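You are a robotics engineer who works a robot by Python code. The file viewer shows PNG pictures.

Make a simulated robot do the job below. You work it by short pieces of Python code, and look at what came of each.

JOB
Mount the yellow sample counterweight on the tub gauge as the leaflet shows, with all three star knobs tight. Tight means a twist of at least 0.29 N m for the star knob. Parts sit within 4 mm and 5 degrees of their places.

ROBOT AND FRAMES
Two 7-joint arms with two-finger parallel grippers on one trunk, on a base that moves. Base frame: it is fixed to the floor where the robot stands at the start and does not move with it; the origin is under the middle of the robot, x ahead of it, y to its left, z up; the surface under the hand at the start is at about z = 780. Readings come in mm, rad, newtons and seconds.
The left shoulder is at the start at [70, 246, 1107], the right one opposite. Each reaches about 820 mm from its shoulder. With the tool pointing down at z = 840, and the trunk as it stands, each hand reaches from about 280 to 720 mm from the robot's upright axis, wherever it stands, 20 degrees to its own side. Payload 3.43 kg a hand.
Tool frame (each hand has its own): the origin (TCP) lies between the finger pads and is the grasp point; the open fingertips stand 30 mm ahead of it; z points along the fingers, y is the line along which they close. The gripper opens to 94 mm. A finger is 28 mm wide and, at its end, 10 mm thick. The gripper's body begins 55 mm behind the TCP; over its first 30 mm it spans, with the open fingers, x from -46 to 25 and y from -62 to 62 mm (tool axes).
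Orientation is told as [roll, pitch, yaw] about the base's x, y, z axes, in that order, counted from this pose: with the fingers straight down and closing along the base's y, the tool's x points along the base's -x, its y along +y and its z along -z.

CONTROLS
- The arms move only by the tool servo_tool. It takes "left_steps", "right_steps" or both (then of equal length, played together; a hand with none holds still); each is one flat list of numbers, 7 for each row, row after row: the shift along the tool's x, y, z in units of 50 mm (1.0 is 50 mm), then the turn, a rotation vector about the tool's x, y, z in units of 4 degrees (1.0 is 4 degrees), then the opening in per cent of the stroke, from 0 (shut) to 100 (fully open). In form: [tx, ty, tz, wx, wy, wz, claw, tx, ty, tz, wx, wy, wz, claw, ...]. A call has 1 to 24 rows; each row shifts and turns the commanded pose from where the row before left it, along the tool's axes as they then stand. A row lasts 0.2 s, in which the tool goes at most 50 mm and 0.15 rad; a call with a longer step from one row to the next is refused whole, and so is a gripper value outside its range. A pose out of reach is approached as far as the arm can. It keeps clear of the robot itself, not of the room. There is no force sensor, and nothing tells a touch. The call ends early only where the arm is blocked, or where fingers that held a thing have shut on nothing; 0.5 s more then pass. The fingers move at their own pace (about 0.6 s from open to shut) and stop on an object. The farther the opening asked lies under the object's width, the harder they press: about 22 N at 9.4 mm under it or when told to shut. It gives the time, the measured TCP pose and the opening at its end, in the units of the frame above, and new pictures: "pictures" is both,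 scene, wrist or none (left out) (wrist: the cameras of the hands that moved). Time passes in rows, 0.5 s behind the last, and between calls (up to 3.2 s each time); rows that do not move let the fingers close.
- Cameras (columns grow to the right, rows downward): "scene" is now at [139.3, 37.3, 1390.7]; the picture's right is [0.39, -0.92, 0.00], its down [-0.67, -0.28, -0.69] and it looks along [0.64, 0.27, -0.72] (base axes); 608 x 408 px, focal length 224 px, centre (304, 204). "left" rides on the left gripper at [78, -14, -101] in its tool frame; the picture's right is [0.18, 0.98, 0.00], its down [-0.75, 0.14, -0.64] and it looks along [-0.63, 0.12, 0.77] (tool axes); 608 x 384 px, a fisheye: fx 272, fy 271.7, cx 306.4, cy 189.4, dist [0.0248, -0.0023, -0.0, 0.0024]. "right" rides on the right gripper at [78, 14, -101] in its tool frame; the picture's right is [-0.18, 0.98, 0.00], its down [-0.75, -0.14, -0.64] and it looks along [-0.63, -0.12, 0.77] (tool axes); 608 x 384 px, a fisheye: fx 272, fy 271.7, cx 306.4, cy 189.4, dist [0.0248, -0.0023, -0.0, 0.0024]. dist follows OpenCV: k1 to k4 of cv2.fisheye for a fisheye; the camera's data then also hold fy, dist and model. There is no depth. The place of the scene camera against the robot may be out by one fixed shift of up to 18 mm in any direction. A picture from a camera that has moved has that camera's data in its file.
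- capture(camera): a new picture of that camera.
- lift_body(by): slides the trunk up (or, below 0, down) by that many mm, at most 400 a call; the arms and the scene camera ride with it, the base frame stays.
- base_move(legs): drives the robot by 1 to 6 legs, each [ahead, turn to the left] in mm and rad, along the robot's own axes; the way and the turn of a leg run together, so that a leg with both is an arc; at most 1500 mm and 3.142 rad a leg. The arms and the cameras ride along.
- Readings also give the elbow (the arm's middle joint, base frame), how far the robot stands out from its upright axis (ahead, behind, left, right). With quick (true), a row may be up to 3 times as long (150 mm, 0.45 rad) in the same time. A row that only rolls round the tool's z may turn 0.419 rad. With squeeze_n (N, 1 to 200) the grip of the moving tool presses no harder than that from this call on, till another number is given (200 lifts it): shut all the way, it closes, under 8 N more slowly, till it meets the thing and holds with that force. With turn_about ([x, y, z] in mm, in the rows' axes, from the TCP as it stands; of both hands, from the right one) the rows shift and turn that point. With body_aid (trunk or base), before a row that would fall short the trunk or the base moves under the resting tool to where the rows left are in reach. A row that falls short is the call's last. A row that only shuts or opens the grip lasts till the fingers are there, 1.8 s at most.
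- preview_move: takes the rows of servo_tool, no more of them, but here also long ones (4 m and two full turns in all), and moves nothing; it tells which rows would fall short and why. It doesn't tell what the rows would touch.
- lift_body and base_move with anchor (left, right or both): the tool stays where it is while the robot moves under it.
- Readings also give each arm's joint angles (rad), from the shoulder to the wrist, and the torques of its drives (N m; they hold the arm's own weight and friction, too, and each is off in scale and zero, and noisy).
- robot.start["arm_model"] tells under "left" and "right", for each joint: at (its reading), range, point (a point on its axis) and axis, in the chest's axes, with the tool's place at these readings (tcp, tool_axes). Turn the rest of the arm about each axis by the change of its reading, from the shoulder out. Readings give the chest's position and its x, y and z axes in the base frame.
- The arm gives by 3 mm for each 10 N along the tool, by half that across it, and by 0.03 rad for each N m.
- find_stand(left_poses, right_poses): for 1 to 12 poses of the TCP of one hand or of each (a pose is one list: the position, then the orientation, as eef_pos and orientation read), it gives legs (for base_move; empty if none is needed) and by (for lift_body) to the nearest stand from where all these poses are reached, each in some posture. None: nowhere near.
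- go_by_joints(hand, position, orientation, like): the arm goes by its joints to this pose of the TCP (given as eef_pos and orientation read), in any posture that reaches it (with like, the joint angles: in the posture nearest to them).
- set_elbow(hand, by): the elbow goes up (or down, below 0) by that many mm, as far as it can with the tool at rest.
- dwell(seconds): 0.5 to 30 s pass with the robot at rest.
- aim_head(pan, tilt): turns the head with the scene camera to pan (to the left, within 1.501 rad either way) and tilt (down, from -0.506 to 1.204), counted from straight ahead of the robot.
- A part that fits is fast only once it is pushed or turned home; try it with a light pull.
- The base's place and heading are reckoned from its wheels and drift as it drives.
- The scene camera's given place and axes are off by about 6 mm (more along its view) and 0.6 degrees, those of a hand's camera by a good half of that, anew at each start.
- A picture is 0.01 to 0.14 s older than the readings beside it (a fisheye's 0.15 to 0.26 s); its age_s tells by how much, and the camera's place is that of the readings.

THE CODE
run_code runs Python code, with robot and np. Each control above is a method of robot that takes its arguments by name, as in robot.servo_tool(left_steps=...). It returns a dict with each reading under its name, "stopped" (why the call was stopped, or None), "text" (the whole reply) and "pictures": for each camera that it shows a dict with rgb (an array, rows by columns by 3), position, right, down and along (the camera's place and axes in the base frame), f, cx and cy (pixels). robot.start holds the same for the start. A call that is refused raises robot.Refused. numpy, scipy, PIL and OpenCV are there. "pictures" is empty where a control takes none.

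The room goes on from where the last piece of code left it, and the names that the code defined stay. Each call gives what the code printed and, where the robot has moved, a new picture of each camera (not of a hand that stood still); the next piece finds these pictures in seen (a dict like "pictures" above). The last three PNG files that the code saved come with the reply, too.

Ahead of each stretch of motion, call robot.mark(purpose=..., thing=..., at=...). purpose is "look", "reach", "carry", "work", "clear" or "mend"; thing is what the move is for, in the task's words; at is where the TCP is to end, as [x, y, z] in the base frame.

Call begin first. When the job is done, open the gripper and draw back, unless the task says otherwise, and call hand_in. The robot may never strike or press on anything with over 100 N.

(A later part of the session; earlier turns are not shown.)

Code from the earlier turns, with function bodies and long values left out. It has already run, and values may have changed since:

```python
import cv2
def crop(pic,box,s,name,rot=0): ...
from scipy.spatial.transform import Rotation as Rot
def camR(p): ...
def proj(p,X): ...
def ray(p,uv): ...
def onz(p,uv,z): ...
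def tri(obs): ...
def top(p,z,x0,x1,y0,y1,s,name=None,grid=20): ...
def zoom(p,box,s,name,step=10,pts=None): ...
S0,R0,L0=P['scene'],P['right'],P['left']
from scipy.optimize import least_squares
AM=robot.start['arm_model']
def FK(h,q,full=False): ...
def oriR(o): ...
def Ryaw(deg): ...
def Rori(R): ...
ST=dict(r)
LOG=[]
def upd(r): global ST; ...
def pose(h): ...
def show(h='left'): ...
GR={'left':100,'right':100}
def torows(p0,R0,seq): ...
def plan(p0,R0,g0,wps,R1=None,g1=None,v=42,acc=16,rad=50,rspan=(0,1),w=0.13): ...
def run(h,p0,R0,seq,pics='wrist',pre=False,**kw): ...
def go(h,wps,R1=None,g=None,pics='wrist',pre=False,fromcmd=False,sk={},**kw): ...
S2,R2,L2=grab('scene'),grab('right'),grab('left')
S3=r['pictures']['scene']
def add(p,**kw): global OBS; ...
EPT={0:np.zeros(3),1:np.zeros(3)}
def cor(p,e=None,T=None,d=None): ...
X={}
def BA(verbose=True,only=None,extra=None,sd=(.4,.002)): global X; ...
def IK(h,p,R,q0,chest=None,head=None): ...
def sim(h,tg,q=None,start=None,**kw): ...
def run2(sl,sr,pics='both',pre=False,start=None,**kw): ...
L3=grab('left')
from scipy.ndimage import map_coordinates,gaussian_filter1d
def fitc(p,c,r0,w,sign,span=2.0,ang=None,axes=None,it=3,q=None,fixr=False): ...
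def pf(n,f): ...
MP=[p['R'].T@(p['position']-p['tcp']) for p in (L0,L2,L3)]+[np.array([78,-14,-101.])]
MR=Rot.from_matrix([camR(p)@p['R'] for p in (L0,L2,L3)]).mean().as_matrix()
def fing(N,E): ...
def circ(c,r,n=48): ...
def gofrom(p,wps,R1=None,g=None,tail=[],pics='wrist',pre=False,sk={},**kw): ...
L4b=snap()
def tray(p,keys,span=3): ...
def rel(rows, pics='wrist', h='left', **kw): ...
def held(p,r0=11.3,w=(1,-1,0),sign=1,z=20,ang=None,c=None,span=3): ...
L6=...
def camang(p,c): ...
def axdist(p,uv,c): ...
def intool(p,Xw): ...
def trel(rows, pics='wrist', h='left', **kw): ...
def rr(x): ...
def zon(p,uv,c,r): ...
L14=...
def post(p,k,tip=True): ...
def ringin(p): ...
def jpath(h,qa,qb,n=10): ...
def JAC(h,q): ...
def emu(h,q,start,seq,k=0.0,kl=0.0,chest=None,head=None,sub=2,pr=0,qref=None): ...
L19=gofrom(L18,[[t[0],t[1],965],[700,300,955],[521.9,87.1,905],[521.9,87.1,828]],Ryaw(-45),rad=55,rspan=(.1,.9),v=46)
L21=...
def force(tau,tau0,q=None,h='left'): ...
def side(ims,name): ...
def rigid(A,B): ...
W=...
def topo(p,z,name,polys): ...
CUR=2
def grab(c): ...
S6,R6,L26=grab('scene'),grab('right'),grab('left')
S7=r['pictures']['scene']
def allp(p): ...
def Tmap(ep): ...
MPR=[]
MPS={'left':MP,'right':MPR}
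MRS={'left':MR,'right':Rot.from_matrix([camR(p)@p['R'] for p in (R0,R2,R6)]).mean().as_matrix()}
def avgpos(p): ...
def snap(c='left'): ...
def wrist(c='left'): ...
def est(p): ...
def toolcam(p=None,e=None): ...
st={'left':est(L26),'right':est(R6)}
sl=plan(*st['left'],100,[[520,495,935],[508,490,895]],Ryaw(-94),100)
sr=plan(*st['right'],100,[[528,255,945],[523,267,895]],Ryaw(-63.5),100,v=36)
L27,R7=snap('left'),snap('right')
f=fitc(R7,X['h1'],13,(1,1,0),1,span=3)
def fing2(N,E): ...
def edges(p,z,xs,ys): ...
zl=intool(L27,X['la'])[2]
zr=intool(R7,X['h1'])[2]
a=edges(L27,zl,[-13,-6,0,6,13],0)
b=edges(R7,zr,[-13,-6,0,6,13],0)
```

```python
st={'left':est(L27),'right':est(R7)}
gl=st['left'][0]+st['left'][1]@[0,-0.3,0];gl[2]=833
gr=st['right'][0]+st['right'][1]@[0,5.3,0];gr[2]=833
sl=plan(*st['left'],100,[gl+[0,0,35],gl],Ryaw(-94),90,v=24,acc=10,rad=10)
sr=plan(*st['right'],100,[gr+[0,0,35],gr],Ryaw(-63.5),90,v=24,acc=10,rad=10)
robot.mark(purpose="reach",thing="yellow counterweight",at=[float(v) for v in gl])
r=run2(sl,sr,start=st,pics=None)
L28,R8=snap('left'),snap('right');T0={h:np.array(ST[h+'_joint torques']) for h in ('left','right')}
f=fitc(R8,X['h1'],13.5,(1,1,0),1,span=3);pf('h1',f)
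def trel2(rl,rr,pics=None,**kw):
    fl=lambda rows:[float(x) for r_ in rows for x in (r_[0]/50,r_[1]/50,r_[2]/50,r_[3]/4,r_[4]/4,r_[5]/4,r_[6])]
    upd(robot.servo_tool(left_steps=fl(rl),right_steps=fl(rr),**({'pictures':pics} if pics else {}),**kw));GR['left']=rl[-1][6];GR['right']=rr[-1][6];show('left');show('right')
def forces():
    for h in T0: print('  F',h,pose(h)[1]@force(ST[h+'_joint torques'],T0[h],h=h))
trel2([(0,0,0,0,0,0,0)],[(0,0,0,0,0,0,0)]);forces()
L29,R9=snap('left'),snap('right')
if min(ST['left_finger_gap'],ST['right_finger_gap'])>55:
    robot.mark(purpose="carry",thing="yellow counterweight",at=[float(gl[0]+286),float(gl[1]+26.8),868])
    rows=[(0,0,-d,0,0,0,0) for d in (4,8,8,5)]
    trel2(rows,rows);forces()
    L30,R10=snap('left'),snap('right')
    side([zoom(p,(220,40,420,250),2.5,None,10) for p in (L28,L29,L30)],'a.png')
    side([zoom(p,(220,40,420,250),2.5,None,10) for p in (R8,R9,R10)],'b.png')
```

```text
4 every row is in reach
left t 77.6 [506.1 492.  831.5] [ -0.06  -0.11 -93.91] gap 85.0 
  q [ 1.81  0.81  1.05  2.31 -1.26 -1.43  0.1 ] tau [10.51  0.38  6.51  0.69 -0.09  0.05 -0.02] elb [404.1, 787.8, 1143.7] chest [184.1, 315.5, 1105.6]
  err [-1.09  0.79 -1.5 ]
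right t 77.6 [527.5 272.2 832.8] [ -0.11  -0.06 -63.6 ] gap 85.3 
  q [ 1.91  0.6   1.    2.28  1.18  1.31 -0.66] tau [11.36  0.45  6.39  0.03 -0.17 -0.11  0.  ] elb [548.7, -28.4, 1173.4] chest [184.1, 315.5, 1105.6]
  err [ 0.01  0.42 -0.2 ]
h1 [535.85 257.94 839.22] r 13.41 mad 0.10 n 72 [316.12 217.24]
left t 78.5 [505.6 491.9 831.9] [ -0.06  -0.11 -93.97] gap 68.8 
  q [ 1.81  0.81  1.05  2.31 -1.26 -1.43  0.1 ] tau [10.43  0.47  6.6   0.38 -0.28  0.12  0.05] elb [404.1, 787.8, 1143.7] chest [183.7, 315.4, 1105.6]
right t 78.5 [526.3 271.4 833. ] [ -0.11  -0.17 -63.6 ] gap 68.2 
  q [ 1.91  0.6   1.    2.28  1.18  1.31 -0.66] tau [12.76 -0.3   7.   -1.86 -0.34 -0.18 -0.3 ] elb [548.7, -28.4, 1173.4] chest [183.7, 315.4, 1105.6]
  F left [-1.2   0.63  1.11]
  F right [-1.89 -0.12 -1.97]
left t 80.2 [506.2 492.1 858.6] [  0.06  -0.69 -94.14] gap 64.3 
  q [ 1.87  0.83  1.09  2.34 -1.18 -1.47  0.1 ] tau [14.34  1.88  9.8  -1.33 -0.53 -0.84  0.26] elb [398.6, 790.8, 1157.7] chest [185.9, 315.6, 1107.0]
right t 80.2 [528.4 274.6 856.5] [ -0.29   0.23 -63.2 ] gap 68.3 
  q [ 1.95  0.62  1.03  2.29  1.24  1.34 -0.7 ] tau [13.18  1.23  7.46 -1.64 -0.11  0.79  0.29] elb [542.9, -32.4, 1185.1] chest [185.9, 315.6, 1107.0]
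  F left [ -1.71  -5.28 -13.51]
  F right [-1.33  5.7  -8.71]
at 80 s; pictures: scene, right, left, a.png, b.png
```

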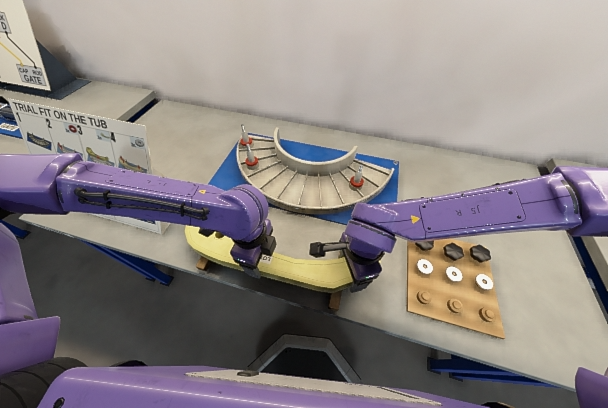

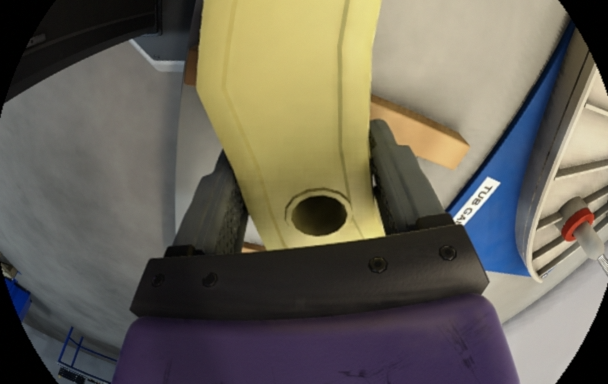

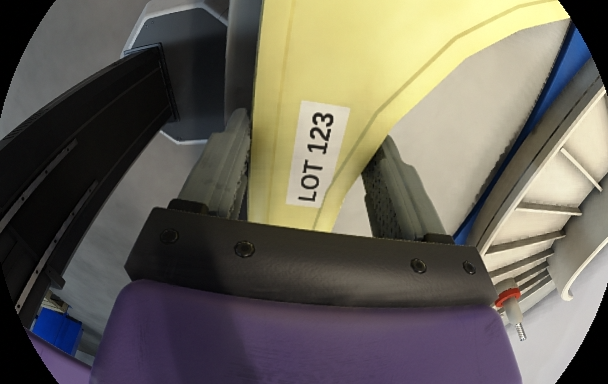

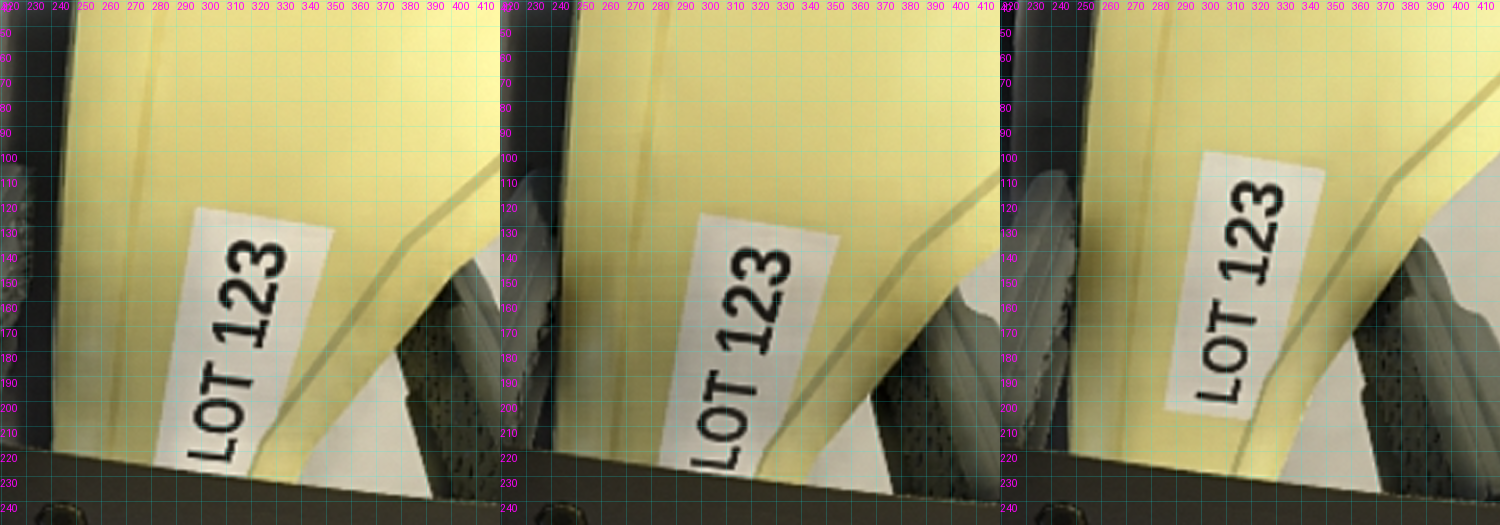

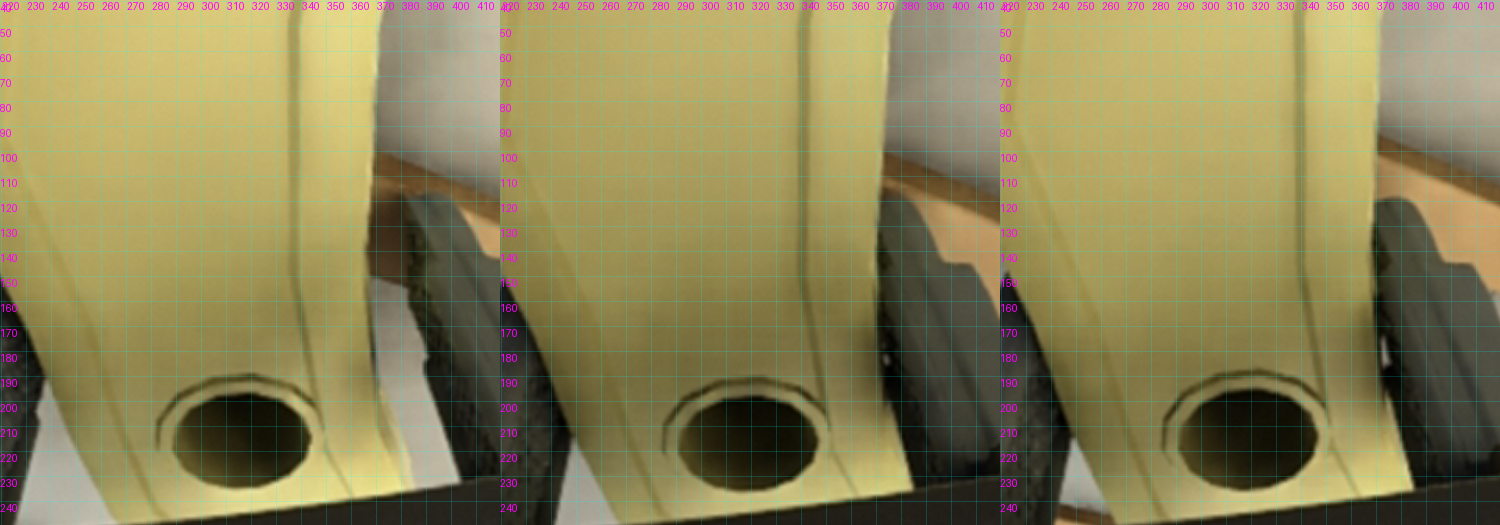

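```python
add(R8,h1=f['uv'])
def corners(p,guess):
    g=(p['rgb'][...,2].astype(np.float32))
    return cv2.cornerSubPix(g,np.array(guess,np.float32).reshape(-1,1,2),(4,4),(-1,-1),(3,40,.001)).reshape(-1,2)
lab=corners(L30,[(285.5,203),(301,99.5),(350.3,107.5),(319.5,207.5)]);print(lab)
fh=fitc(R10,X['h1']+[0,3,23],13.5,(1,1,0),1,span=3);pf('h1',fh)
WC=np.array([552,525,819.])
def wpose(obs,x0=np.zeros(6)):
    def rs(x):
        R=Rot.from_rotvec(x[3:]);return np.concatenate([proj(cor(p),WC+R.apply(X[k]-WC)+x[:3])-uv for k,p,uv in obs])
    s=least_squares(rs,x0,x_scale=[1,1,1,.01,.01,.01]);print('shift',s.x[:3],'rot',np.degrees(s.x[3:]),'res',s.fun.round(1));return s.x
x=wpose([(k,L30,uv) for k,uv in zip(('la','lb','lc','ld'),lab)]+[('h1',R10,fh['uv'])])
for pt in ([490,617,799],[680,617,799],[552,525,799],[508,500,799],[523,267,799]): print(pt,WC+Rot.from_rotvec(x[3:]).apply(pt-WC)+x[:3]-pt)
def wrench(h,tau,tau0,q):
    t,R,J=JAC(h,np.array(q));A=np.array(ST['chest axes']);Jw=np.vstack([A.T@J[:3]*0.3,A.T@J[3:]]);Wt=1/np.array([.7,.7,.5,.5,.08,.08,.05])
    M=np.vstack([Jw.T*Wt[:,None],np.c_[np.zeros((3,3)),np.eye(3)/1.0]]);return -np.linalg.lstsq(M,np.r_[(np.array(tau)-tau0)*Wt,0,0,0],rcond=None)[0]
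for h in T0: print(h,wrench(h,ST[h+'_joint torques'],T0[h],ST[h+'_joint angles']))
S8=snap('scene');side([zoom(S7,(175,180,300,300),5,None,10),zoom(S8,(175,180,300,300),5,None,10)],'a.png')
for l in LOG: print(l['time_s'],np.array(l['left_joint angles']),np.array(l['left_joint torques']))
```

```text
[[285.16 203.25]
 [301.31 100.03]
 [349.8  107.89]
 [320.05 207.01]]
h1 [539.13 260.61 862.22] r 13.82 mad 0.22 n 72 [318.7  216.92]
shift [ 1.5  -0.77  3.27] rot [-3.58  0.29  0.28] res [ 0.4 -0.1 -0.1  0.2  0.2 -0.3 -0.5  0.2  0.  -0. ]
[490, 617, 799] [ 0.93 -2.5  -2.11]
[680, 617, 799] [ 0.93 -1.59 -3.08]
[552, 525, 799] [ 1.4  -2.02  3.31]
[508, 500, 799] [ 1.53 -2.18  5.1 ]
[523, 267, 799] [ 2.72 -1.66 19.55]
left [ -3.37  -3.59 -13.33  -0.49  -0.35  -0.27]
right [-3.38  0.43 -6.79  0.85 -0.42  0.28]
3.2 [ 2.95 -0.03 -0.34  1.65  0.56 -1.58  0.12] [ 9.72 -2.15 -0.67 -8.24  0.03  0.02 -0.03]
12.6 [ 2.95 -0.03 -0.34  1.65  0.56 -1.58  0.12] [10.66 -2.67 -0.27 -7.89  0.09 -0.11  0.02]
14.1 [ 2.95 -0.03 -0.34  1.65  0.56 -1.58  0.12] [10.   -2.33 -0.92 -8.17  0.   -0.03 -0.03]
17.5 [ 2.21 -0.25  0.68  1.38 -0.22 -1.09  1.12] [13.96  5.97  2.9  -6.13 -0.09  0.08 -0.03]
18.9 [ 2.04 -0.25  0.68  1.32 -0.37 -1.04  1.15] [14.36  4.9   4.13 -5.47 -0.06  0.09  0.  ]
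19.8 [ 2.05 -0.24  0.68  1.33 -0.37 -1.03  1.15] [14.95  4.83  3.67 -5.37  0.    0.    0.03]
23.4 [ 2.58  0.75  0.16  1.69 -0.52 -1.23  0.76] [12.35 -6.96  5.28 -5.3   0.03 -0.03 -0.08]
25.3 [ 2.38  0.75  0.19  1.66 -0.64 -1.04  0.72] [ 8.41 -5.39  2.81 -1.42  0.12 -0.02  0.16]
26.3 [ 2.4   0.76  0.18  1.67 -0.64 -1.04  0.72] [12.63 -6.15  5.02 -4.58  0.04 -0.08  0.01]
28.5 [ 2.21  0.65  0.29  1.34 -0.22 -1.52  0.69] [15.36 -3.92  4.3  -6.19 -0.31 -0.15 -0.01]
29.7 [ 2.45  0.75  0.18  1.67 -0.6  -1.1   0.73] [12.65 -5.55  4.99 -4.46 -0.08 -0.34  0.  ]
30.4 [ 2.45  0.76  0.18  1.67 -0.6  -1.11  0.73] [13.16 -5.68  5.3  -4.98 -0.05  0.01  0.  ]
33.8 [ 2.2  -0.13  0.64  1.67 -0.46 -0.84  1.19] [13.83  4.83  3.26 -4.79 -0.05  0.09  0.04]
34.7 [ 2.21 -0.13  0.63  1.68 -0.46 -0.83  1.19] [12.08  3.78  2.97 -3.95  0.12 -0.18  0.08]
39.8 [ 2.31  2.04  1.22  1.61 -0.95 -2.43  1.4 ] [  2.2  -10.47   7.66   2.63   0.08   0.06   0.04]
41.0 [ 2.38  2.08  1.12  1.61 -1.05 -2.36  1.34] [  2.47 -11.38   7.89   2.79   0.07  -0.07   0.01]
43.8 [ 0.6   2.1   2.05  1.62 -0.73 -1.39  0.83] [ 3.33 13.99  6.64 -3.2   0.04 -0.06 -0.01]
44.7 [ 0.61  2.06  2.01  1.61 -0.78 -1.33  0.81] [ 2.5  13.38  7.05 -3.92 -0.06  0.08 -0.01]
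45.3 [ 0.61  2.06  2.01  1.61 -0.78 -1.33  0.81] [ 2.69 13.24  7.   -3.57  0.03  0.01  0.  ]
47.9 [ 2.31  2.08  1.09  1.61 -1.13 -2.21  1.25] [  2.64 -10.25   7.99   2.48  -0.05  -0.04   0.04]
52.3 [ 1.71  0.48  1.18  1.95 -1.15 -1.46  1.79] [12.54  1.14  7.68 -0.48 -0.08  0.12  0.03]
53.3 [ 1.71  0.48  1.18  1.96 -1.16 -1.45  1.8 ] [12.91  0.34  8.09 -0.52  0.02  0.02 -0.02]
58.5 [ 2.19  1.68  1.03  0.98 -1.02 -1.95  0.83] [  4.54 -11.32   6.79   1.03   0.1    0.09   0.03]
59.8 [ 2.16  1.67  0.97  0.97 -1.02 -1.84  0.78] [  3.67 -10.23   5.42   1.52   1.24   0.48   0.02]
60.9 [ 1.95  1.4   0.81  0.58 -0.58 -1.93  0.64] [ 7.34 -6.87  4.32 -2.63 -0.09 -0.06 -0.01]
61.4 [ 1.95  1.4   0.81  0.59 -0.59 -1.93  0.64] [ 7.43 -6.48  4.06 -3.22 -0.08 -0.11  0.02]
63.7 [ 2.26  2.06  1.24  1.89 -0.79 -2.51  1.2 ] [ 2.44 -9.23  7.67  1.67  0.03  0.08 -0.01]
71.4 [ 1.89  0.35  1.06  1.01 -0.59 -1.7   0.57] [18.16  0.65  5.65 -3.59 -0.05  0.04  0.  ]
72.9 [ 1.89  0.35  1.06  1.01 -0.59 -1.7   0.57] [17.85  0.26  6.03 -4.19  0.01  0.04  0.05]
76.3 [ 1.97  0.84  1.12  2.35 -1.03 -1.53  0.1 ] [10.56 -0.01  6.42 -1.59  0.04 -0.06  0.06]
77.6 [ 1.81  0.81  1.05  2.31 -1.26 -1.43  0.1 ] [10.51  0.38  6.51  0.69 -0.09  0.05 -0.02]
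78.5 [ 1.81  0.81  1.05  2.31 -1.26 -1.43  0.1 ] [10.43  0.47  6.6   0.38 -0.28  0.12  0.05]
80.2 [ 1.87  0.83  1.09  2.34 -1.18 -1.47  0.1 ] [14.34  1.88  9.8  -1.33 -0.53 -0.84  0.26]
at 80 s; pictures: a.png
```

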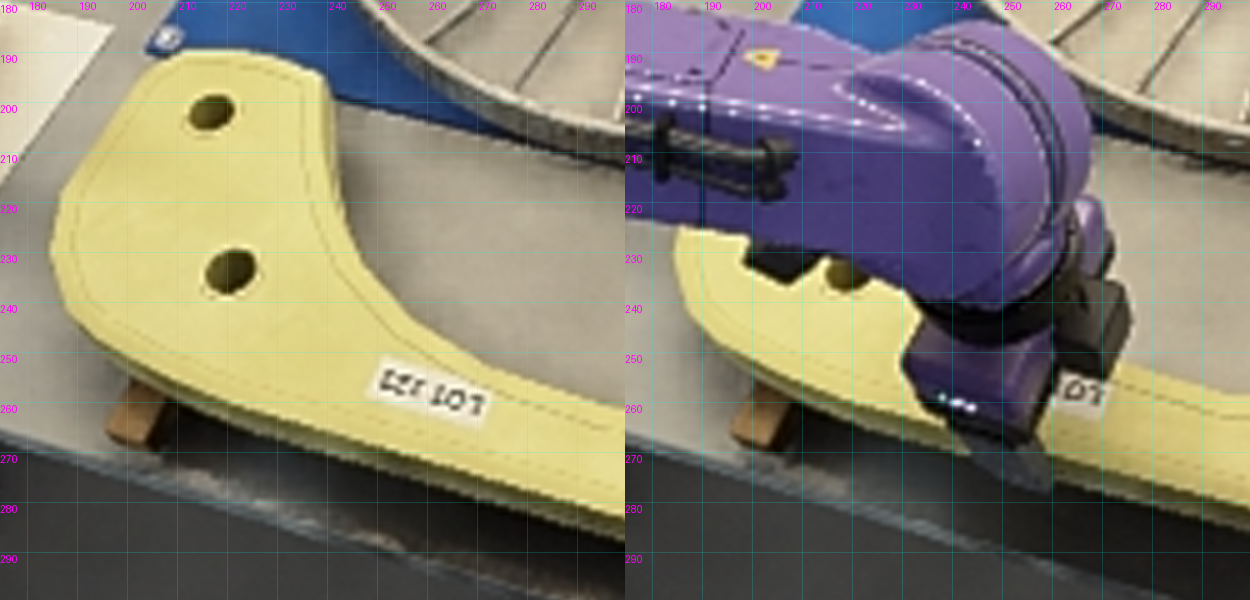

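```python
n0=len(LOG)
for i in range(5): upd(robot.dwell(seconds=0.5))
TA={h:np.mean([l[h+'_joint torques'] for l in LOG[n0-1:]],0) for h in T0};print(TA,ST['left_finger_gap'],ST['right_finger_gap'])
def frames(h,q):
    m=AM[h];R=np.eye(3);t=np.zeros(3);out=[]
    for i in range(7):
        a=np.array(m['axis'][i]);a=a/np.linalg.norm(a);p=np.array(m['point'][i]);ax=R@a;pt=R@p+t
        Ri=Rot.from_rotvec(a*(q[i]-m['at'][i])).as_matrix();t=t+R@(p-Ri@p);R=R@Ri;out.append((ax,pt))
    return out,R@np.array(m['tcp'])+t
def Y(h,q):
    fr,tcp=frames(h,q);g=np.array([0,0,9.81])/1000;cols=[]
    for pt,last in ((fr[2][1],1),(fr[3][1],2),(fr[4][1],3),(fr[5][1],3),(tcp,6)):
        cols.append([np.cross(fr[i][0],pt-fr[i][1])@g if i<=last else 0 for i in range(7)])
    return np.array(cols).T
free={'left':[3.2,12.6,14.1,17.5,18.9,23.4,26.3,30.4,33.8,39.8,41.0,43.8,45.3,47.9,52.3,58.5,61.4,63.7,71.4,72.9,76.3,77.6],'right':None}
rows=[];ys=[];tags=[]
for hi,h in enumerate(T0):
    for l in LOG[:n0]:
        if l['time_s']>78 or (free[h] and l['time_s'] not in free[h]): continue
        if h=='right' and 20<l['time_s']<71: continue
        O=np.zeros((7,14));O[:,7*hi:7*hi+7]=np.eye(7)
        rows.append(np.c_[Y(h,l[h+'_joint angles']),O]);ys.append(l[h+'_joint torques']);tags.append((h,l['time_s']))
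th=np.linalg.lstsq(np.vstack(rows),np.concatenate(ys),rcond=None)[0];print(th)
for tg,A_,y in zip(tags,rows,ys): print(tg,np.array(y)-A_@th)
def grav(h,q): return Y(h,q)@th[:5]+th[5:].reshape(2,7)[0 if h=='left' else 1]
for h in T0:
    q=ST[h+'_joint angles'];print(h,'dtau',TA[h]-grav(h,q),'per N down',JAC(h,np.array(q))[2][2]*.3,'wrench',wrench(h,TA[h],grav(h,q),q))
l=[l for l in LOG if l['time_s']==25.3][0];q=l['left_joint angles'];print('ring jam',wrench('left',l['left_joint torques'],grav('left',q),q))
```

```text
{'left': array([14.55,  1.37,  9.69, -1.56, -0.43, -0.87,  0.25]), 'right': array([13.67,  1.23,  7.66, -1.18, -0.03,  0.77,  0.24])} 64.3 68.3
[ 0.85  0.8   1.8   2.91 -1.13 -0.88  0.37 -0.41 -0.18 -0.   -0.    0.01
 -0.21 -0.46  0.01 -0.11 -0.04 -0.07 -0.  ]
('left', 3.2) [-0.38  0.04  0.54 -0.34  0.03  0.02 -0.04]
('left', 12.6) [ 0.55 -0.46  0.92  0.01  0.09 -0.11  0.01]
('left', 14.1) [-0.11 -0.12  0.27 -0.27 -0.   -0.03 -0.04]
('left', 17.5) [-0.23  0.15 -0.08  0.08 -0.1   0.08 -0.04]
('left', 18.9) [-0.49  0.39  0.53  0.13 -0.06  0.09 -0.01]
('left', 23.4) [-0.03 -0.6  -0.26 -0.23  0.02 -0.03 -0.09]
('left', 26.3) [-0.41 -0.63 -0.18 -0.08  0.04 -0.07  0.  ]
('left', 30.4) [ 0.24  0.14 -0.04 -0.27 -0.05  0.02 -0.01]
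('left', 33.8) [ 0.27  0.23 -0.11  0.15 -0.05  0.08  0.03]
('left', 39.8) [ 0.01  0.02 -0.1   0.24  0.08  0.06  0.03]
('left', 41.0) [ 0.2  -0.18  0.15  0.08  0.07 -0.07  0.  ]
('left', 43.8) [ 0.75  0.47 -0.5   0.44  0.04 -0.06 -0.02]
('left', 45.3) [-0.01 -0.35 -0.04 -0.1   0.03  0.01 -0.01]
('left', 47.9) [ 0.55  0.21  0.02 -0.05 -0.05 -0.04  0.03]
('left', 52.3) [-0.67  0.48 -0.24  0.02 -0.08  0.12  0.02]
('left', 58.5) [-0.04 -0.73  0.15  0.45  0.11  0.1   0.02]
('left', 61.4) [ 0.55  0.43 -0.07 -0.07 -0.08 -0.35  0.01]
('left', 63.7) [-0.01 -0.53 -0.07 -0.03  0.03  0.09 -0.02]
('left', 71.4) [-0.32  0.34 -0.33  0.19 -0.05  0.05 -0.01]
('left', 72.9) [-0.63 -0.03  0.04 -0.42  0.01  0.05  0.04]
('left', 76.3) [ 0.32  0.33 -0.36 -0.43  0.04 -0.05  0.05]
('left', 77.6) [-0.08  0.41 -0.24  0.48 -0.08  0.05 -0.03]
('right', 3.2) [-0.43 -0.45 -0.43 -0.4  -0.03  0.05 -0.02]
('right', 12.6) [-0.02  0.01  0.17 -0.15 -0.01  0.02 -0.01]
('right', 14.1) [ 0.01  0.12  0.4   0.07 -0.02  0.01 -0.06]
('right', 17.5) [ 0.2  -0.96  0.16 -0.13  0.1   0.06  0.  ]
('right', 18.9) [-0.8   0.4   0.04  0.27  0.01 -0.06  0.01]
('right', 19.8) [-0.15 -0.49 -0.    0.21 -0.05  0.03  0.1 ]
('right', 71.4) [ 0.35  0.35  0.42  0.31  0.1  -0.04  0.02]
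('right', 72.9) [ 0.25 -0.53 -0.2  -0.03  0.05  0.04 -0.07]
('right', 76.3) [ 0.9   0.75  0.08 -0.61 -0.04 -0.06  0.  ]
('right', 77.6) [-0.28  0.79 -0.63  0.43 -0.12 -0.04  0.  ]
left dtau [ 4.17  1.54  2.94 -1.26 -0.43 -0.85  0.24] per N down [0.27 0.03 0.28 0.   0.   0.   0.  ] wrench [ -1.03  -4.54 -13.39  -0.25   0.07  -0.24]
right dtau [ 2.13  1.59  0.6  -0.38  0.02  0.83  0.24] per N down [ 0.26  0.06  0.27 -0.02  0.    0.   -0.  ] wrench [-0.57  5.66 -7.58 -0.17  0.12  0.24]
ring jam [ 1.68  3.35 10.8  -0.62  0.19 -0.15]
at 83 s; pictures: scene
```

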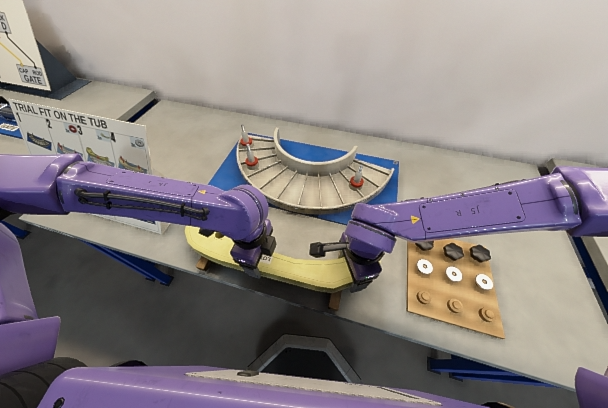

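```python
def load(h,n=0):
    n0=len(LOG)
    for i in range(n): upd(robot.dwell(seconds=0.5))
    out={}
    for hh in ([h] if isinstance(h,str) else h):
        tau=np.mean([l[hh+'_joint torques'] for l in LOG[n0-1:]],0);q=ST[hh+'_joint angles'];out[hh]=wrench(hh,tau,grav(hh,q),q)
        print('  load',hh,out[hh],'dtau',tau-grav(hh,q))
    return out
robot.mark(purpose="mend",thing="yellow counterweight",at=[527,272,833])
trel2([(0,0,0,0,0,0,90)]*3,[(0,0,d,0,0,0,0) for d in (3,7,5)])
load('right',3)
R11=snap('right');f=fitc(R11,X['h1']+[0,1,7],13.5,(1,1,0),1,span=3);pf('h1',f)
trel([(0,0,5,0,0,0,0),(0,0,4,0,0,0,0),(0,0,0,0,0,0,0)],h='right',pics=None);load('right')
trel([(0,0,0,0,0,0,95)],h='right',pics=None);load('right',2)
L31,R12=snap('left'),snap('right')
lab=corners(L31,[(285,198),(301,98),(349,106),(320,202)]);print(lab)
fh=fitc(R12,X['h1'],13.5,(1,1,0),1,span=3);pf('h1',fh)
xw=wpose([(k,L31,uv) for k,uv in zip(('la','lb','lc','ld'),lab)]+[('h1',R12,fh['uv'])])
zoom(L31,(200,0,450,240),4,'a.png',10,lab)
```

```text
left t 84.5 [505.5 491.7 857.2] [  0.    -0.23 -93.79] gap 84.2 
  q [ 1.87  0.82  1.08  2.33 -1.18 -1.47  0.11] tau [11.1   0.07  6.28  0.04  0.05 -0.01  0.1 ] elb [400.1, 790.8, 1159.8] chest [185.2, 315.4, 1107.7]
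right t 84.5 [527.9 272.2 841.6] [  0.     0.23 -63.37] gap 68.2 
  q [ 1.93  0.61  1.    2.29  1.2   1.31 -0.67] tau [14.64  1.1  10.19 -0.65  0.05  0.21  0.14] elb [545.6, -26.8, 1178.5] chest [185.2, 315.4, 1107.7]
  load right [ -0.15   2.13 -13.49  -0.1   -0.12   0.1 ] dtau [ 3.19  1.32  3.14 -0.17  0.17  0.32  0.1 ]
h1 [539.06 257.41 846.22] r 13.84 mad 0.11 n 72 [318.81 216.18]
right t 86.9 [527.7 271.4 834.6] [  0.29   0.34 -63.48] gap 68.3 
  q [ 1.91  0.61  0.99  2.29  1.17  1.3  -0.65] tau [13.34 -0.35 10.17 -1.09  0.38 -0.17  0.12] elb [546.9, -28.9, 1175.6] chest [185.1, 315.0, 1107.7]
  load right [-1.46 -4.56 -9.03  0.57 -0.74  0.12] dtau [ 1.79  0.03  3.21 -0.72  0.41 -0.12  0.12]
right t 87.7 [527.8 270.7 834.2] [  0.23   0.   -63.43] gap 89.4 
  q [ 1.91  0.6   0.99  2.29  1.17  1.3  -0.65] tau [12.55  0.34  6.89 -0.91  0.07 -0.07 -0.04] elb [547.4, -27.5, 1175.6] chest [184.7, 315.3, 1106.6]
  load right [-1.07  1.35 -0.62 -0.18 -0.29 -0.05] dtau [ 0.55  0.28 -0.31 -0.25  0.07  0.04 -0.05]
[[286.8  196.55]
 [302.6  100.17]
 [349.5  108.07]
 [319.81 199.97]]
h1 [539.12 255.26 839.22] r 13.74 mad 0.10 n 71 [319.78 217.82]
shift [ 1.34 -2.18 -1.9 ] rot [-0.29 -0.37  0.2 ] res [ 0.4 -0.2  0.1  0.2 -0.2 -0.4 -0.2  0.6 -0.  -0.1]
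at 89 s; pictures: scene, right, left, a.png
```

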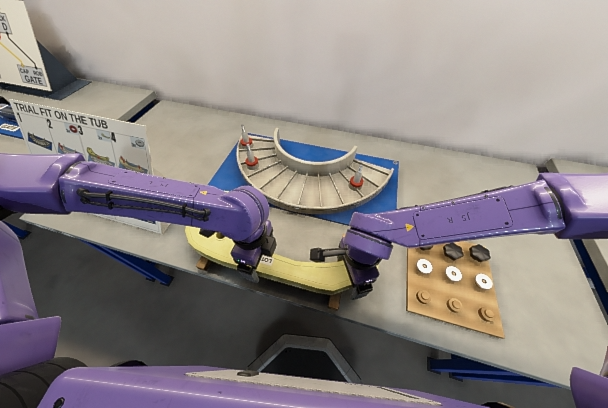

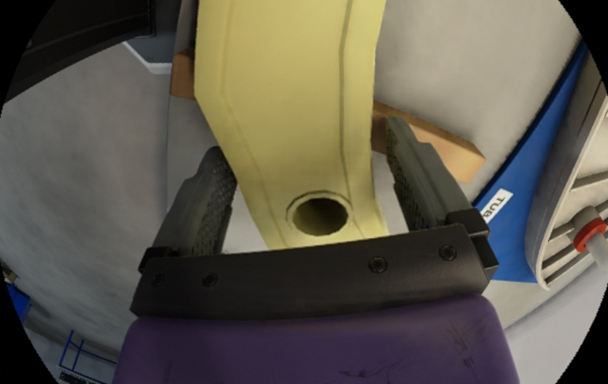

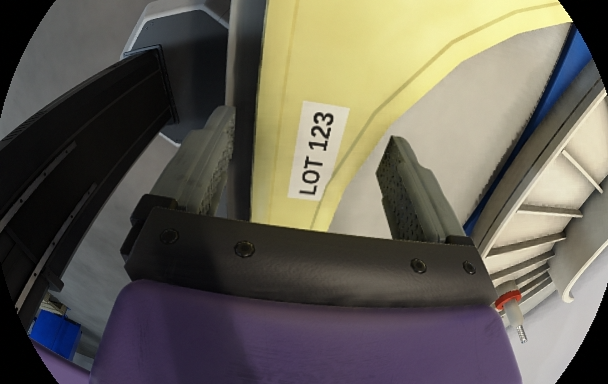

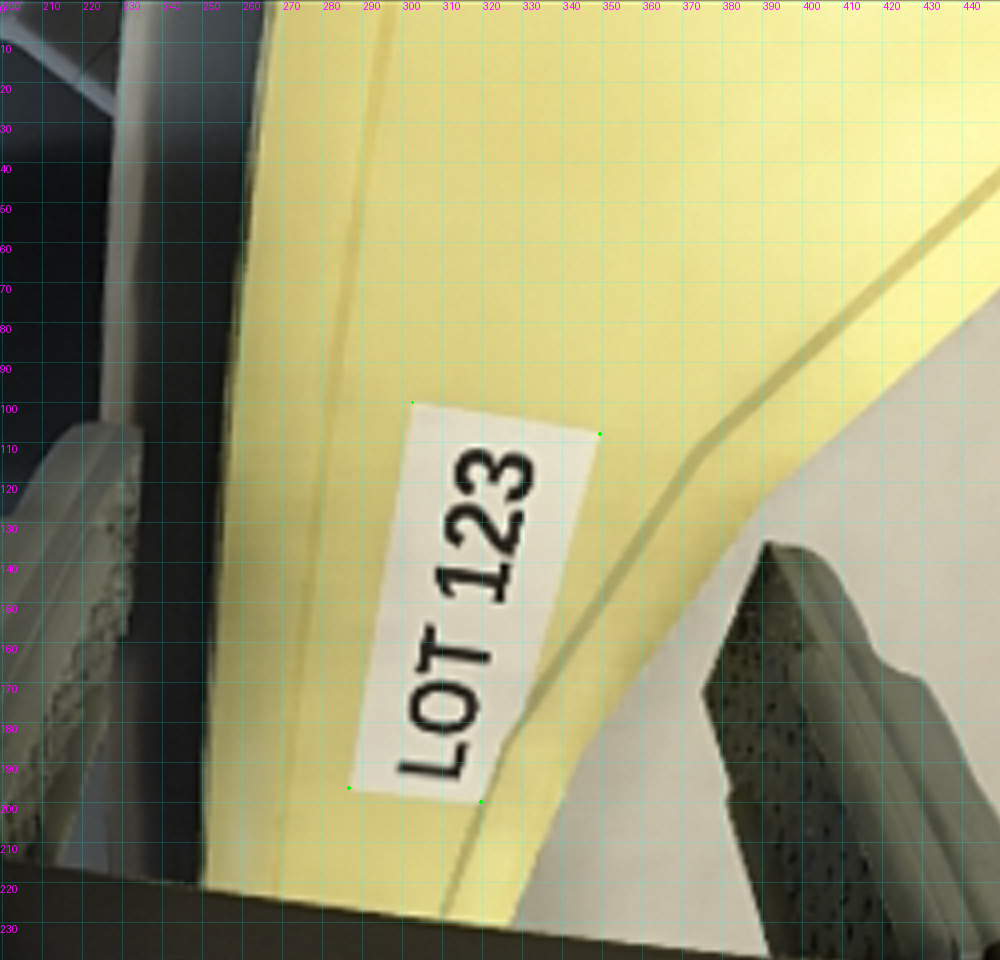

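```python
def ncc_z(pa,pb,box,zs,s=2):
    out=[]
    for z in zs:
        A,B=[cv2.GaussianBlur(np.array(top(cor(p),z,*box,s,None,0).convert('L')).astype(np.float32),(0,0),1.5) for p in (pa,pb)]
        A,B=[I-cv2.GaussianBlur(I,(0,0),10) for I in (A,B)];out.append((A*B).sum()/np.sqrt((A*A).sum()*(B*B).sum()))
    return np.array(out)
side([top(cor(p),816,720,960,590,760,3,None,20) for p in (L14,L21)],'a.png')
side([top(cor(p),816,740,960,150,330,3,None,20) for p in (L6,R6)],'b.png')
print('rim end R',tri([(cor(L2),(292.5,149.5)),(cor(R6),(467.5,119)),(cor(S3),(360,177.5)),(cor(R2),(570.3,124.3)),(cor(S7),(392.5,168.3))]))
print('rib/rim',tri([(cor(L2),(287,98.5)),(cor(R6),(464.5,69.3))]),tri([(cor(L2),(293,58)),(cor(R6),(468.5,30)),(cor(L26),(59,135.3))]))
print('tip corner top',tri([(cor(L19),(557,85)),(cor(L0),(205.5,77.5)),(cor(S3),(349.6,281)),(cor(R7),(281.5,180.5))]))
c=tri([(cor(L19),(557,85)),(cor(L0),(205.5,77.5)),(cor(S3),(349.6,281))]);print(c)
zoom(L19,(490,0,608,170),6,'c.png',10,proj(cor(L19),np.vstack([np.c_[W,0*W[:,0]+839.2],np.c_[W,0*W[:,0]+799.2]])))
print('table edge',[onz(cor(L31),uv,777) for uv in [(230,5),(224,100)]],[onz(cor(S7),uv,777) for uv in [(141,256),(200,273),(330,312)]])
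print('left bar',[onz(cor(L0),uv,799) for uv in [(460,80),(468.5,85.5)]])
```

```text
rim end R (array([923.21, 166.45, 813.55]), [array([ 0.3, -0.1]), array([-0.1, -0. ]), array([0.4, 0.1]), array([-0.1, -0.4]), array([-0.1, -0.3])])
rib/rim (array([832.04, 210.45, 815.9 ]), [array([0., 0.]), array([-0., -0.])]) (array([778.86, 254.51, 815.87]), [array([0.5, 0.3]), array([-0.3, -0.2]), array([-0.3, -0.1])])
tip corner top (array([530.42, 209.54, 834.92]), [array([ -1.3, -12.7]), array([ 2.1, -3. ]), array([-0.9,  1.7]), array([13.8, 14.8])])
(array([534.5 , 207.34, 837.49]), [array([-0. , -0.9]), array([ 0.2, -0.2]), array([ 0.2, -0.2])])
table edge [array([448.97, 555.03, 777.  ]), array([445.51, 488.27, 777.  ])] [array([459.77, 829.36, 777.  ]), array([453.62, 647.93, 777.  ]), array([438.46, 299.08, 777.  ])]
left bar [array([458.9 , 632.18, 799.  ]), array([462.82, 654.52, 799.  ])]
at 89 s; pictures: a.png, b.png, c.png
```

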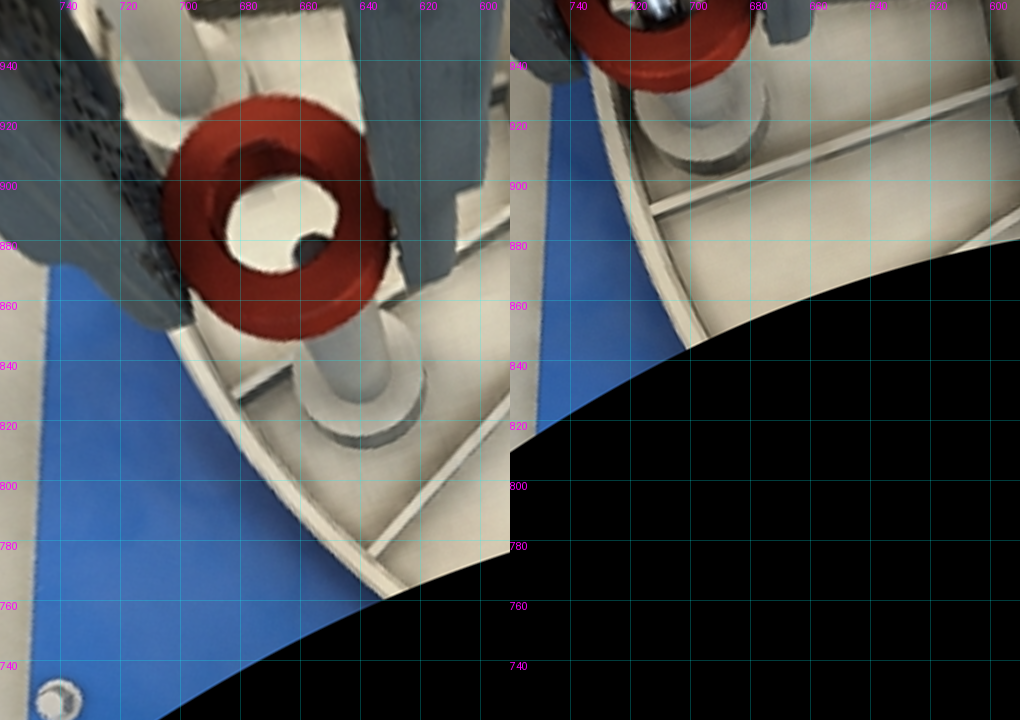

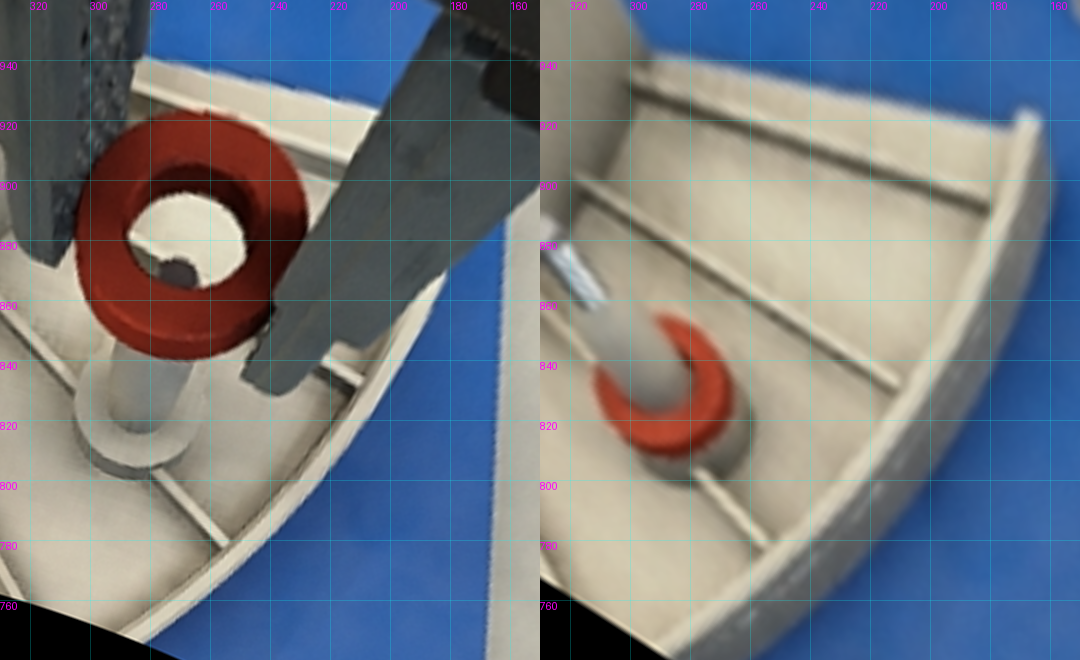

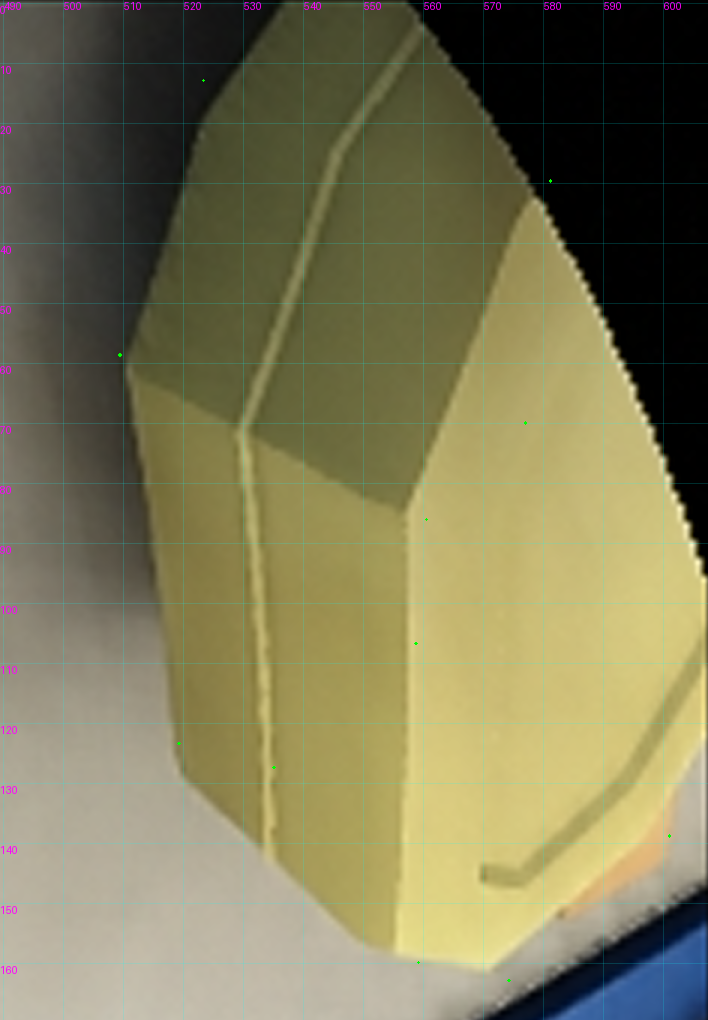

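```python
print('table z',zon(L6,(114.3,50),X['trayFL'],0),X['trayFL'],X['blueNR'],zon(L4b,(584.3,161.5),X['blueNR'],0))
print('weight bottom',zon(L19,(510.5,61.5),np.array([534.5,207.3,0]),0),'top',zon(L19,(557,85),np.array([534.5,207.3,0]),0),'line',zon(L19,(530,71.5),np.array([534.5,207.3,0]),0))
print([onz(cor(L19),uv,z) for uv,z in [((510.5,61.5),799),((519.3,128.5),799),((557,85),839),((555,158.5),839),((570.5,161),839)]])
q=toolcam(L3)
for uv in [(153,208),(478,246),(125,272),(497,302),(120,290),(505,320)]:
    d=ray(q,uv);o=q['position'];print(o+d*(25-o[0])/d[0])
RL=np.array([[0,-1,0],[0,0,-1],[1,0,0.]]).T
al=np.radians(32);RR=np.array([[-1,0,0],[0,np.sin(al),np.cos(al)],[0,np.cos(al),-np.sin(al)]]).T
def allik(h,p,R,n=60):
    rg=np.array(AM[h]['range']);rng=np.random.default_rng(0);out=[]
    for i in range(n):
        q=rg[:,0]+rng.random(7)*(rg[:,1]-rg[:,0]);q,e,el=IK(h,p,R,q);q,e,el=IK(h,p,R,q)
        if e<.5: out.append(np.r_[q,el.round(),np.min(np.minimum(q-rg[:,0],rg[:,1]-q)[[0,1,2,4,5,6]])])
    out=np.array(out);return out[np.argsort(out[:,9])]
np.set_printoptions(linewidth=160)
print(allik('left',[530,688,846],RL,40));print(allik('right',[566,208,830],RR,30))
print(ST['left_joint angles'],ST['right_joint angles'])
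```

```text
table z 776.3489431345303 [713.09 111.98 785.12] [680.89 149.57 781.87] 778.2265272068876
weight bottom 801.7670156200272 top 837.7273066519514 line 818.4024923253434
[array([536.97, 208.36, 799.  ]), array([584.08, 206.64, 799.  ]), array([533.68, 205.92, 839.  ]), array([577.22, 203.79, 839.  ]), array([586.63, 216.63, 839.  ])]
[ 25.   -45.29 -56.9 ]
[ 25.    45.73 -56.33]
[ 25.   -44.53 -75.39]
[ 25.    43.2  -75.81]
[ 25.   -43.96 -79.54]
[ 25.    43.59 -81.29]
[[   2.19    2.56    0.21    2.3     1.04   -0.29   -1.94   20.    708.    946.      0.01]
 [   2.19    2.56    0.21    2.3     1.04   -0.29   -1.94   20.    708.    946.      0.01]
 [   2.19    2.55    0.21    2.3    -2.24    0.29    1.06   20.    708.    946.      0.01]
 [   2.19    2.56    0.21    2.3     1.04   -0.29   -1.94   20.    708.    946.      0.01]
 [   2.12    2.32    0.18    2.3    -1.93    0.52    0.74   41.    762.    981.      0.25]
 [   1.87    1.77    0.25    2.3     1.99   -1.1    -2.01  140.    846.   1065.      0.8 ]
 [   1.39    1.64    0.68    2.3    -1.74    1.25    0.51  173.    856.   1084.      0.93]
 [   1.2     1.63    0.87    2.3     2.11   -1.27   -1.93  177.    856.   1086.      0.75]
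 [   0.87    1.62    1.19    2.3     2.13   -1.29   -1.92  182.    857.   1089.      0.73]
 [   0.64    1.61    1.41    2.3     2.14   -1.3    -1.91  184.    858.   1090.      0.72]
 [   0.63    1.61    1.43    2.3     2.14   -1.3    -1.91  184.    858.   1090.      0.72]
 [   0.77    1.62    1.28    2.3    -1.73    1.3     0.5   183.    857.   1090.      0.95]
 [   0.62    1.61    1.44    2.3    -1.73    1.3     0.5   185.    858.   1091.      0.95]
 [   0.53    1.61    1.52    2.3     2.14   -1.31   -1.91  185.    858.   1091.      0.72]
 [   0.29    1.61    1.76    2.3    -1.73    1.32    0.5   188.    858.   1092.      0.81]
 [   0.19    1.62    1.86    2.3    -1.73    1.32    0.5   189.    858.   1093.      0.71]
 [   0.11    1.62    1.94    2.3    -1.73    1.33    0.5   190.    858.   1094.      0.63]
 [  -0.2     1.63    2.24    2.3     2.17   -1.35   -1.89  194.    859.   1096.      0.33]
 [   1.85    0.3    -0.26    2.3    -1.85    2.85    0.19  474.    701.   1154.      0.02]
 [   1.99    0.86   -0.17    2.3     2.85   -2.09   -1.32  365.    816.   1155.      0.01]
 [   1.9     0.49   -0.23    2.3    -2.85   -2.56   -0.78  445.    745.   1160.      0.01]
 [   1.9     0.49   -0.23    2.3    -2.85   -2.55   -0.78  445.    745.   1160.      0.01]]
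[[   0.06    1.38    2.55    2.23   -0.86   -0.74    0.48  356.   -193.   1038.      0.01]
 [   0.06    1.38    2.55    2.23   -0.86   -0.74    0.48  357.   -193.   1038.      0.01]
 [   0.39    1.44    2.19    2.23   -0.78   -0.67    0.4   368.   -194.   1056.      0.37]
 [   0.52    1.45    2.06    2.23   -0.76   -0.66    0.38  371.   -194.   1060.      0.51]
 [   0.69    1.46    1.88    2.23   -0.74   -0.64    0.35  374.   -193.   1065.      0.68]
 [   0.85    1.46    1.72    2.23   -0.71   -0.63    0.33  377.   -193.   1070.      0.85]
 [   1.39    1.45    1.16    2.23   -0.63   -0.58    0.24  386.   -192.   1084.      1.11]
 [   1.69    1.43    0.85    2.23   -0.55   -0.55    0.17  393.   -190.   1095.      1.14]
 [   1.82    1.41    0.71    2.23    2.37    0.53    2.99  397.   -188.   1101.      0.01]
 [   1.94    1.38    0.58    2.23   -0.43   -0.51    0.06  402.   -186.   1109.      1.03]
 [   1.95    1.37    0.56    2.23   -0.42   -0.51    0.05  403.   -186.   1110.      1.01]
 [   2.17    1.26    0.31    2.23    2.79    0.46    2.69  422.   -175.   1138.      0.08]
 [   2.3     0.98    0.09    2.23    0.64   -0.5    -0.85  463.   -134.   1194.      0.67]
 [   2.09   -0.39   -0.41    2.23   -1.95    1.9     1.01  522.    215.   1218.      0.01]
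 [   2.17   -0.17   -0.3     2.23   -1.96    1.63    1.1   532.    158.   1246.      0.23]
 [   2.3     0.48   -0.09    2.23   -2.15    0.91    1.42  516.    -23.   1255.      0.67]
 [   2.28    0.28   -0.15    2.23    1.69   -1.11   -1.24  528.     31.   1264.      0.68]
 [   2.27    0.21   -0.17    2.23   -2.03    1.18    1.27  531.     49.   1265.      0.62]]
[1.874, 0.824, 1.079, 2.334, -1.182, -1.466, 0.106] [1.911, 0.604, 0.99, 2.285, 1.171, 1.3, -0.646]
at 89 s; pictures: none, as the robot has not moved
```

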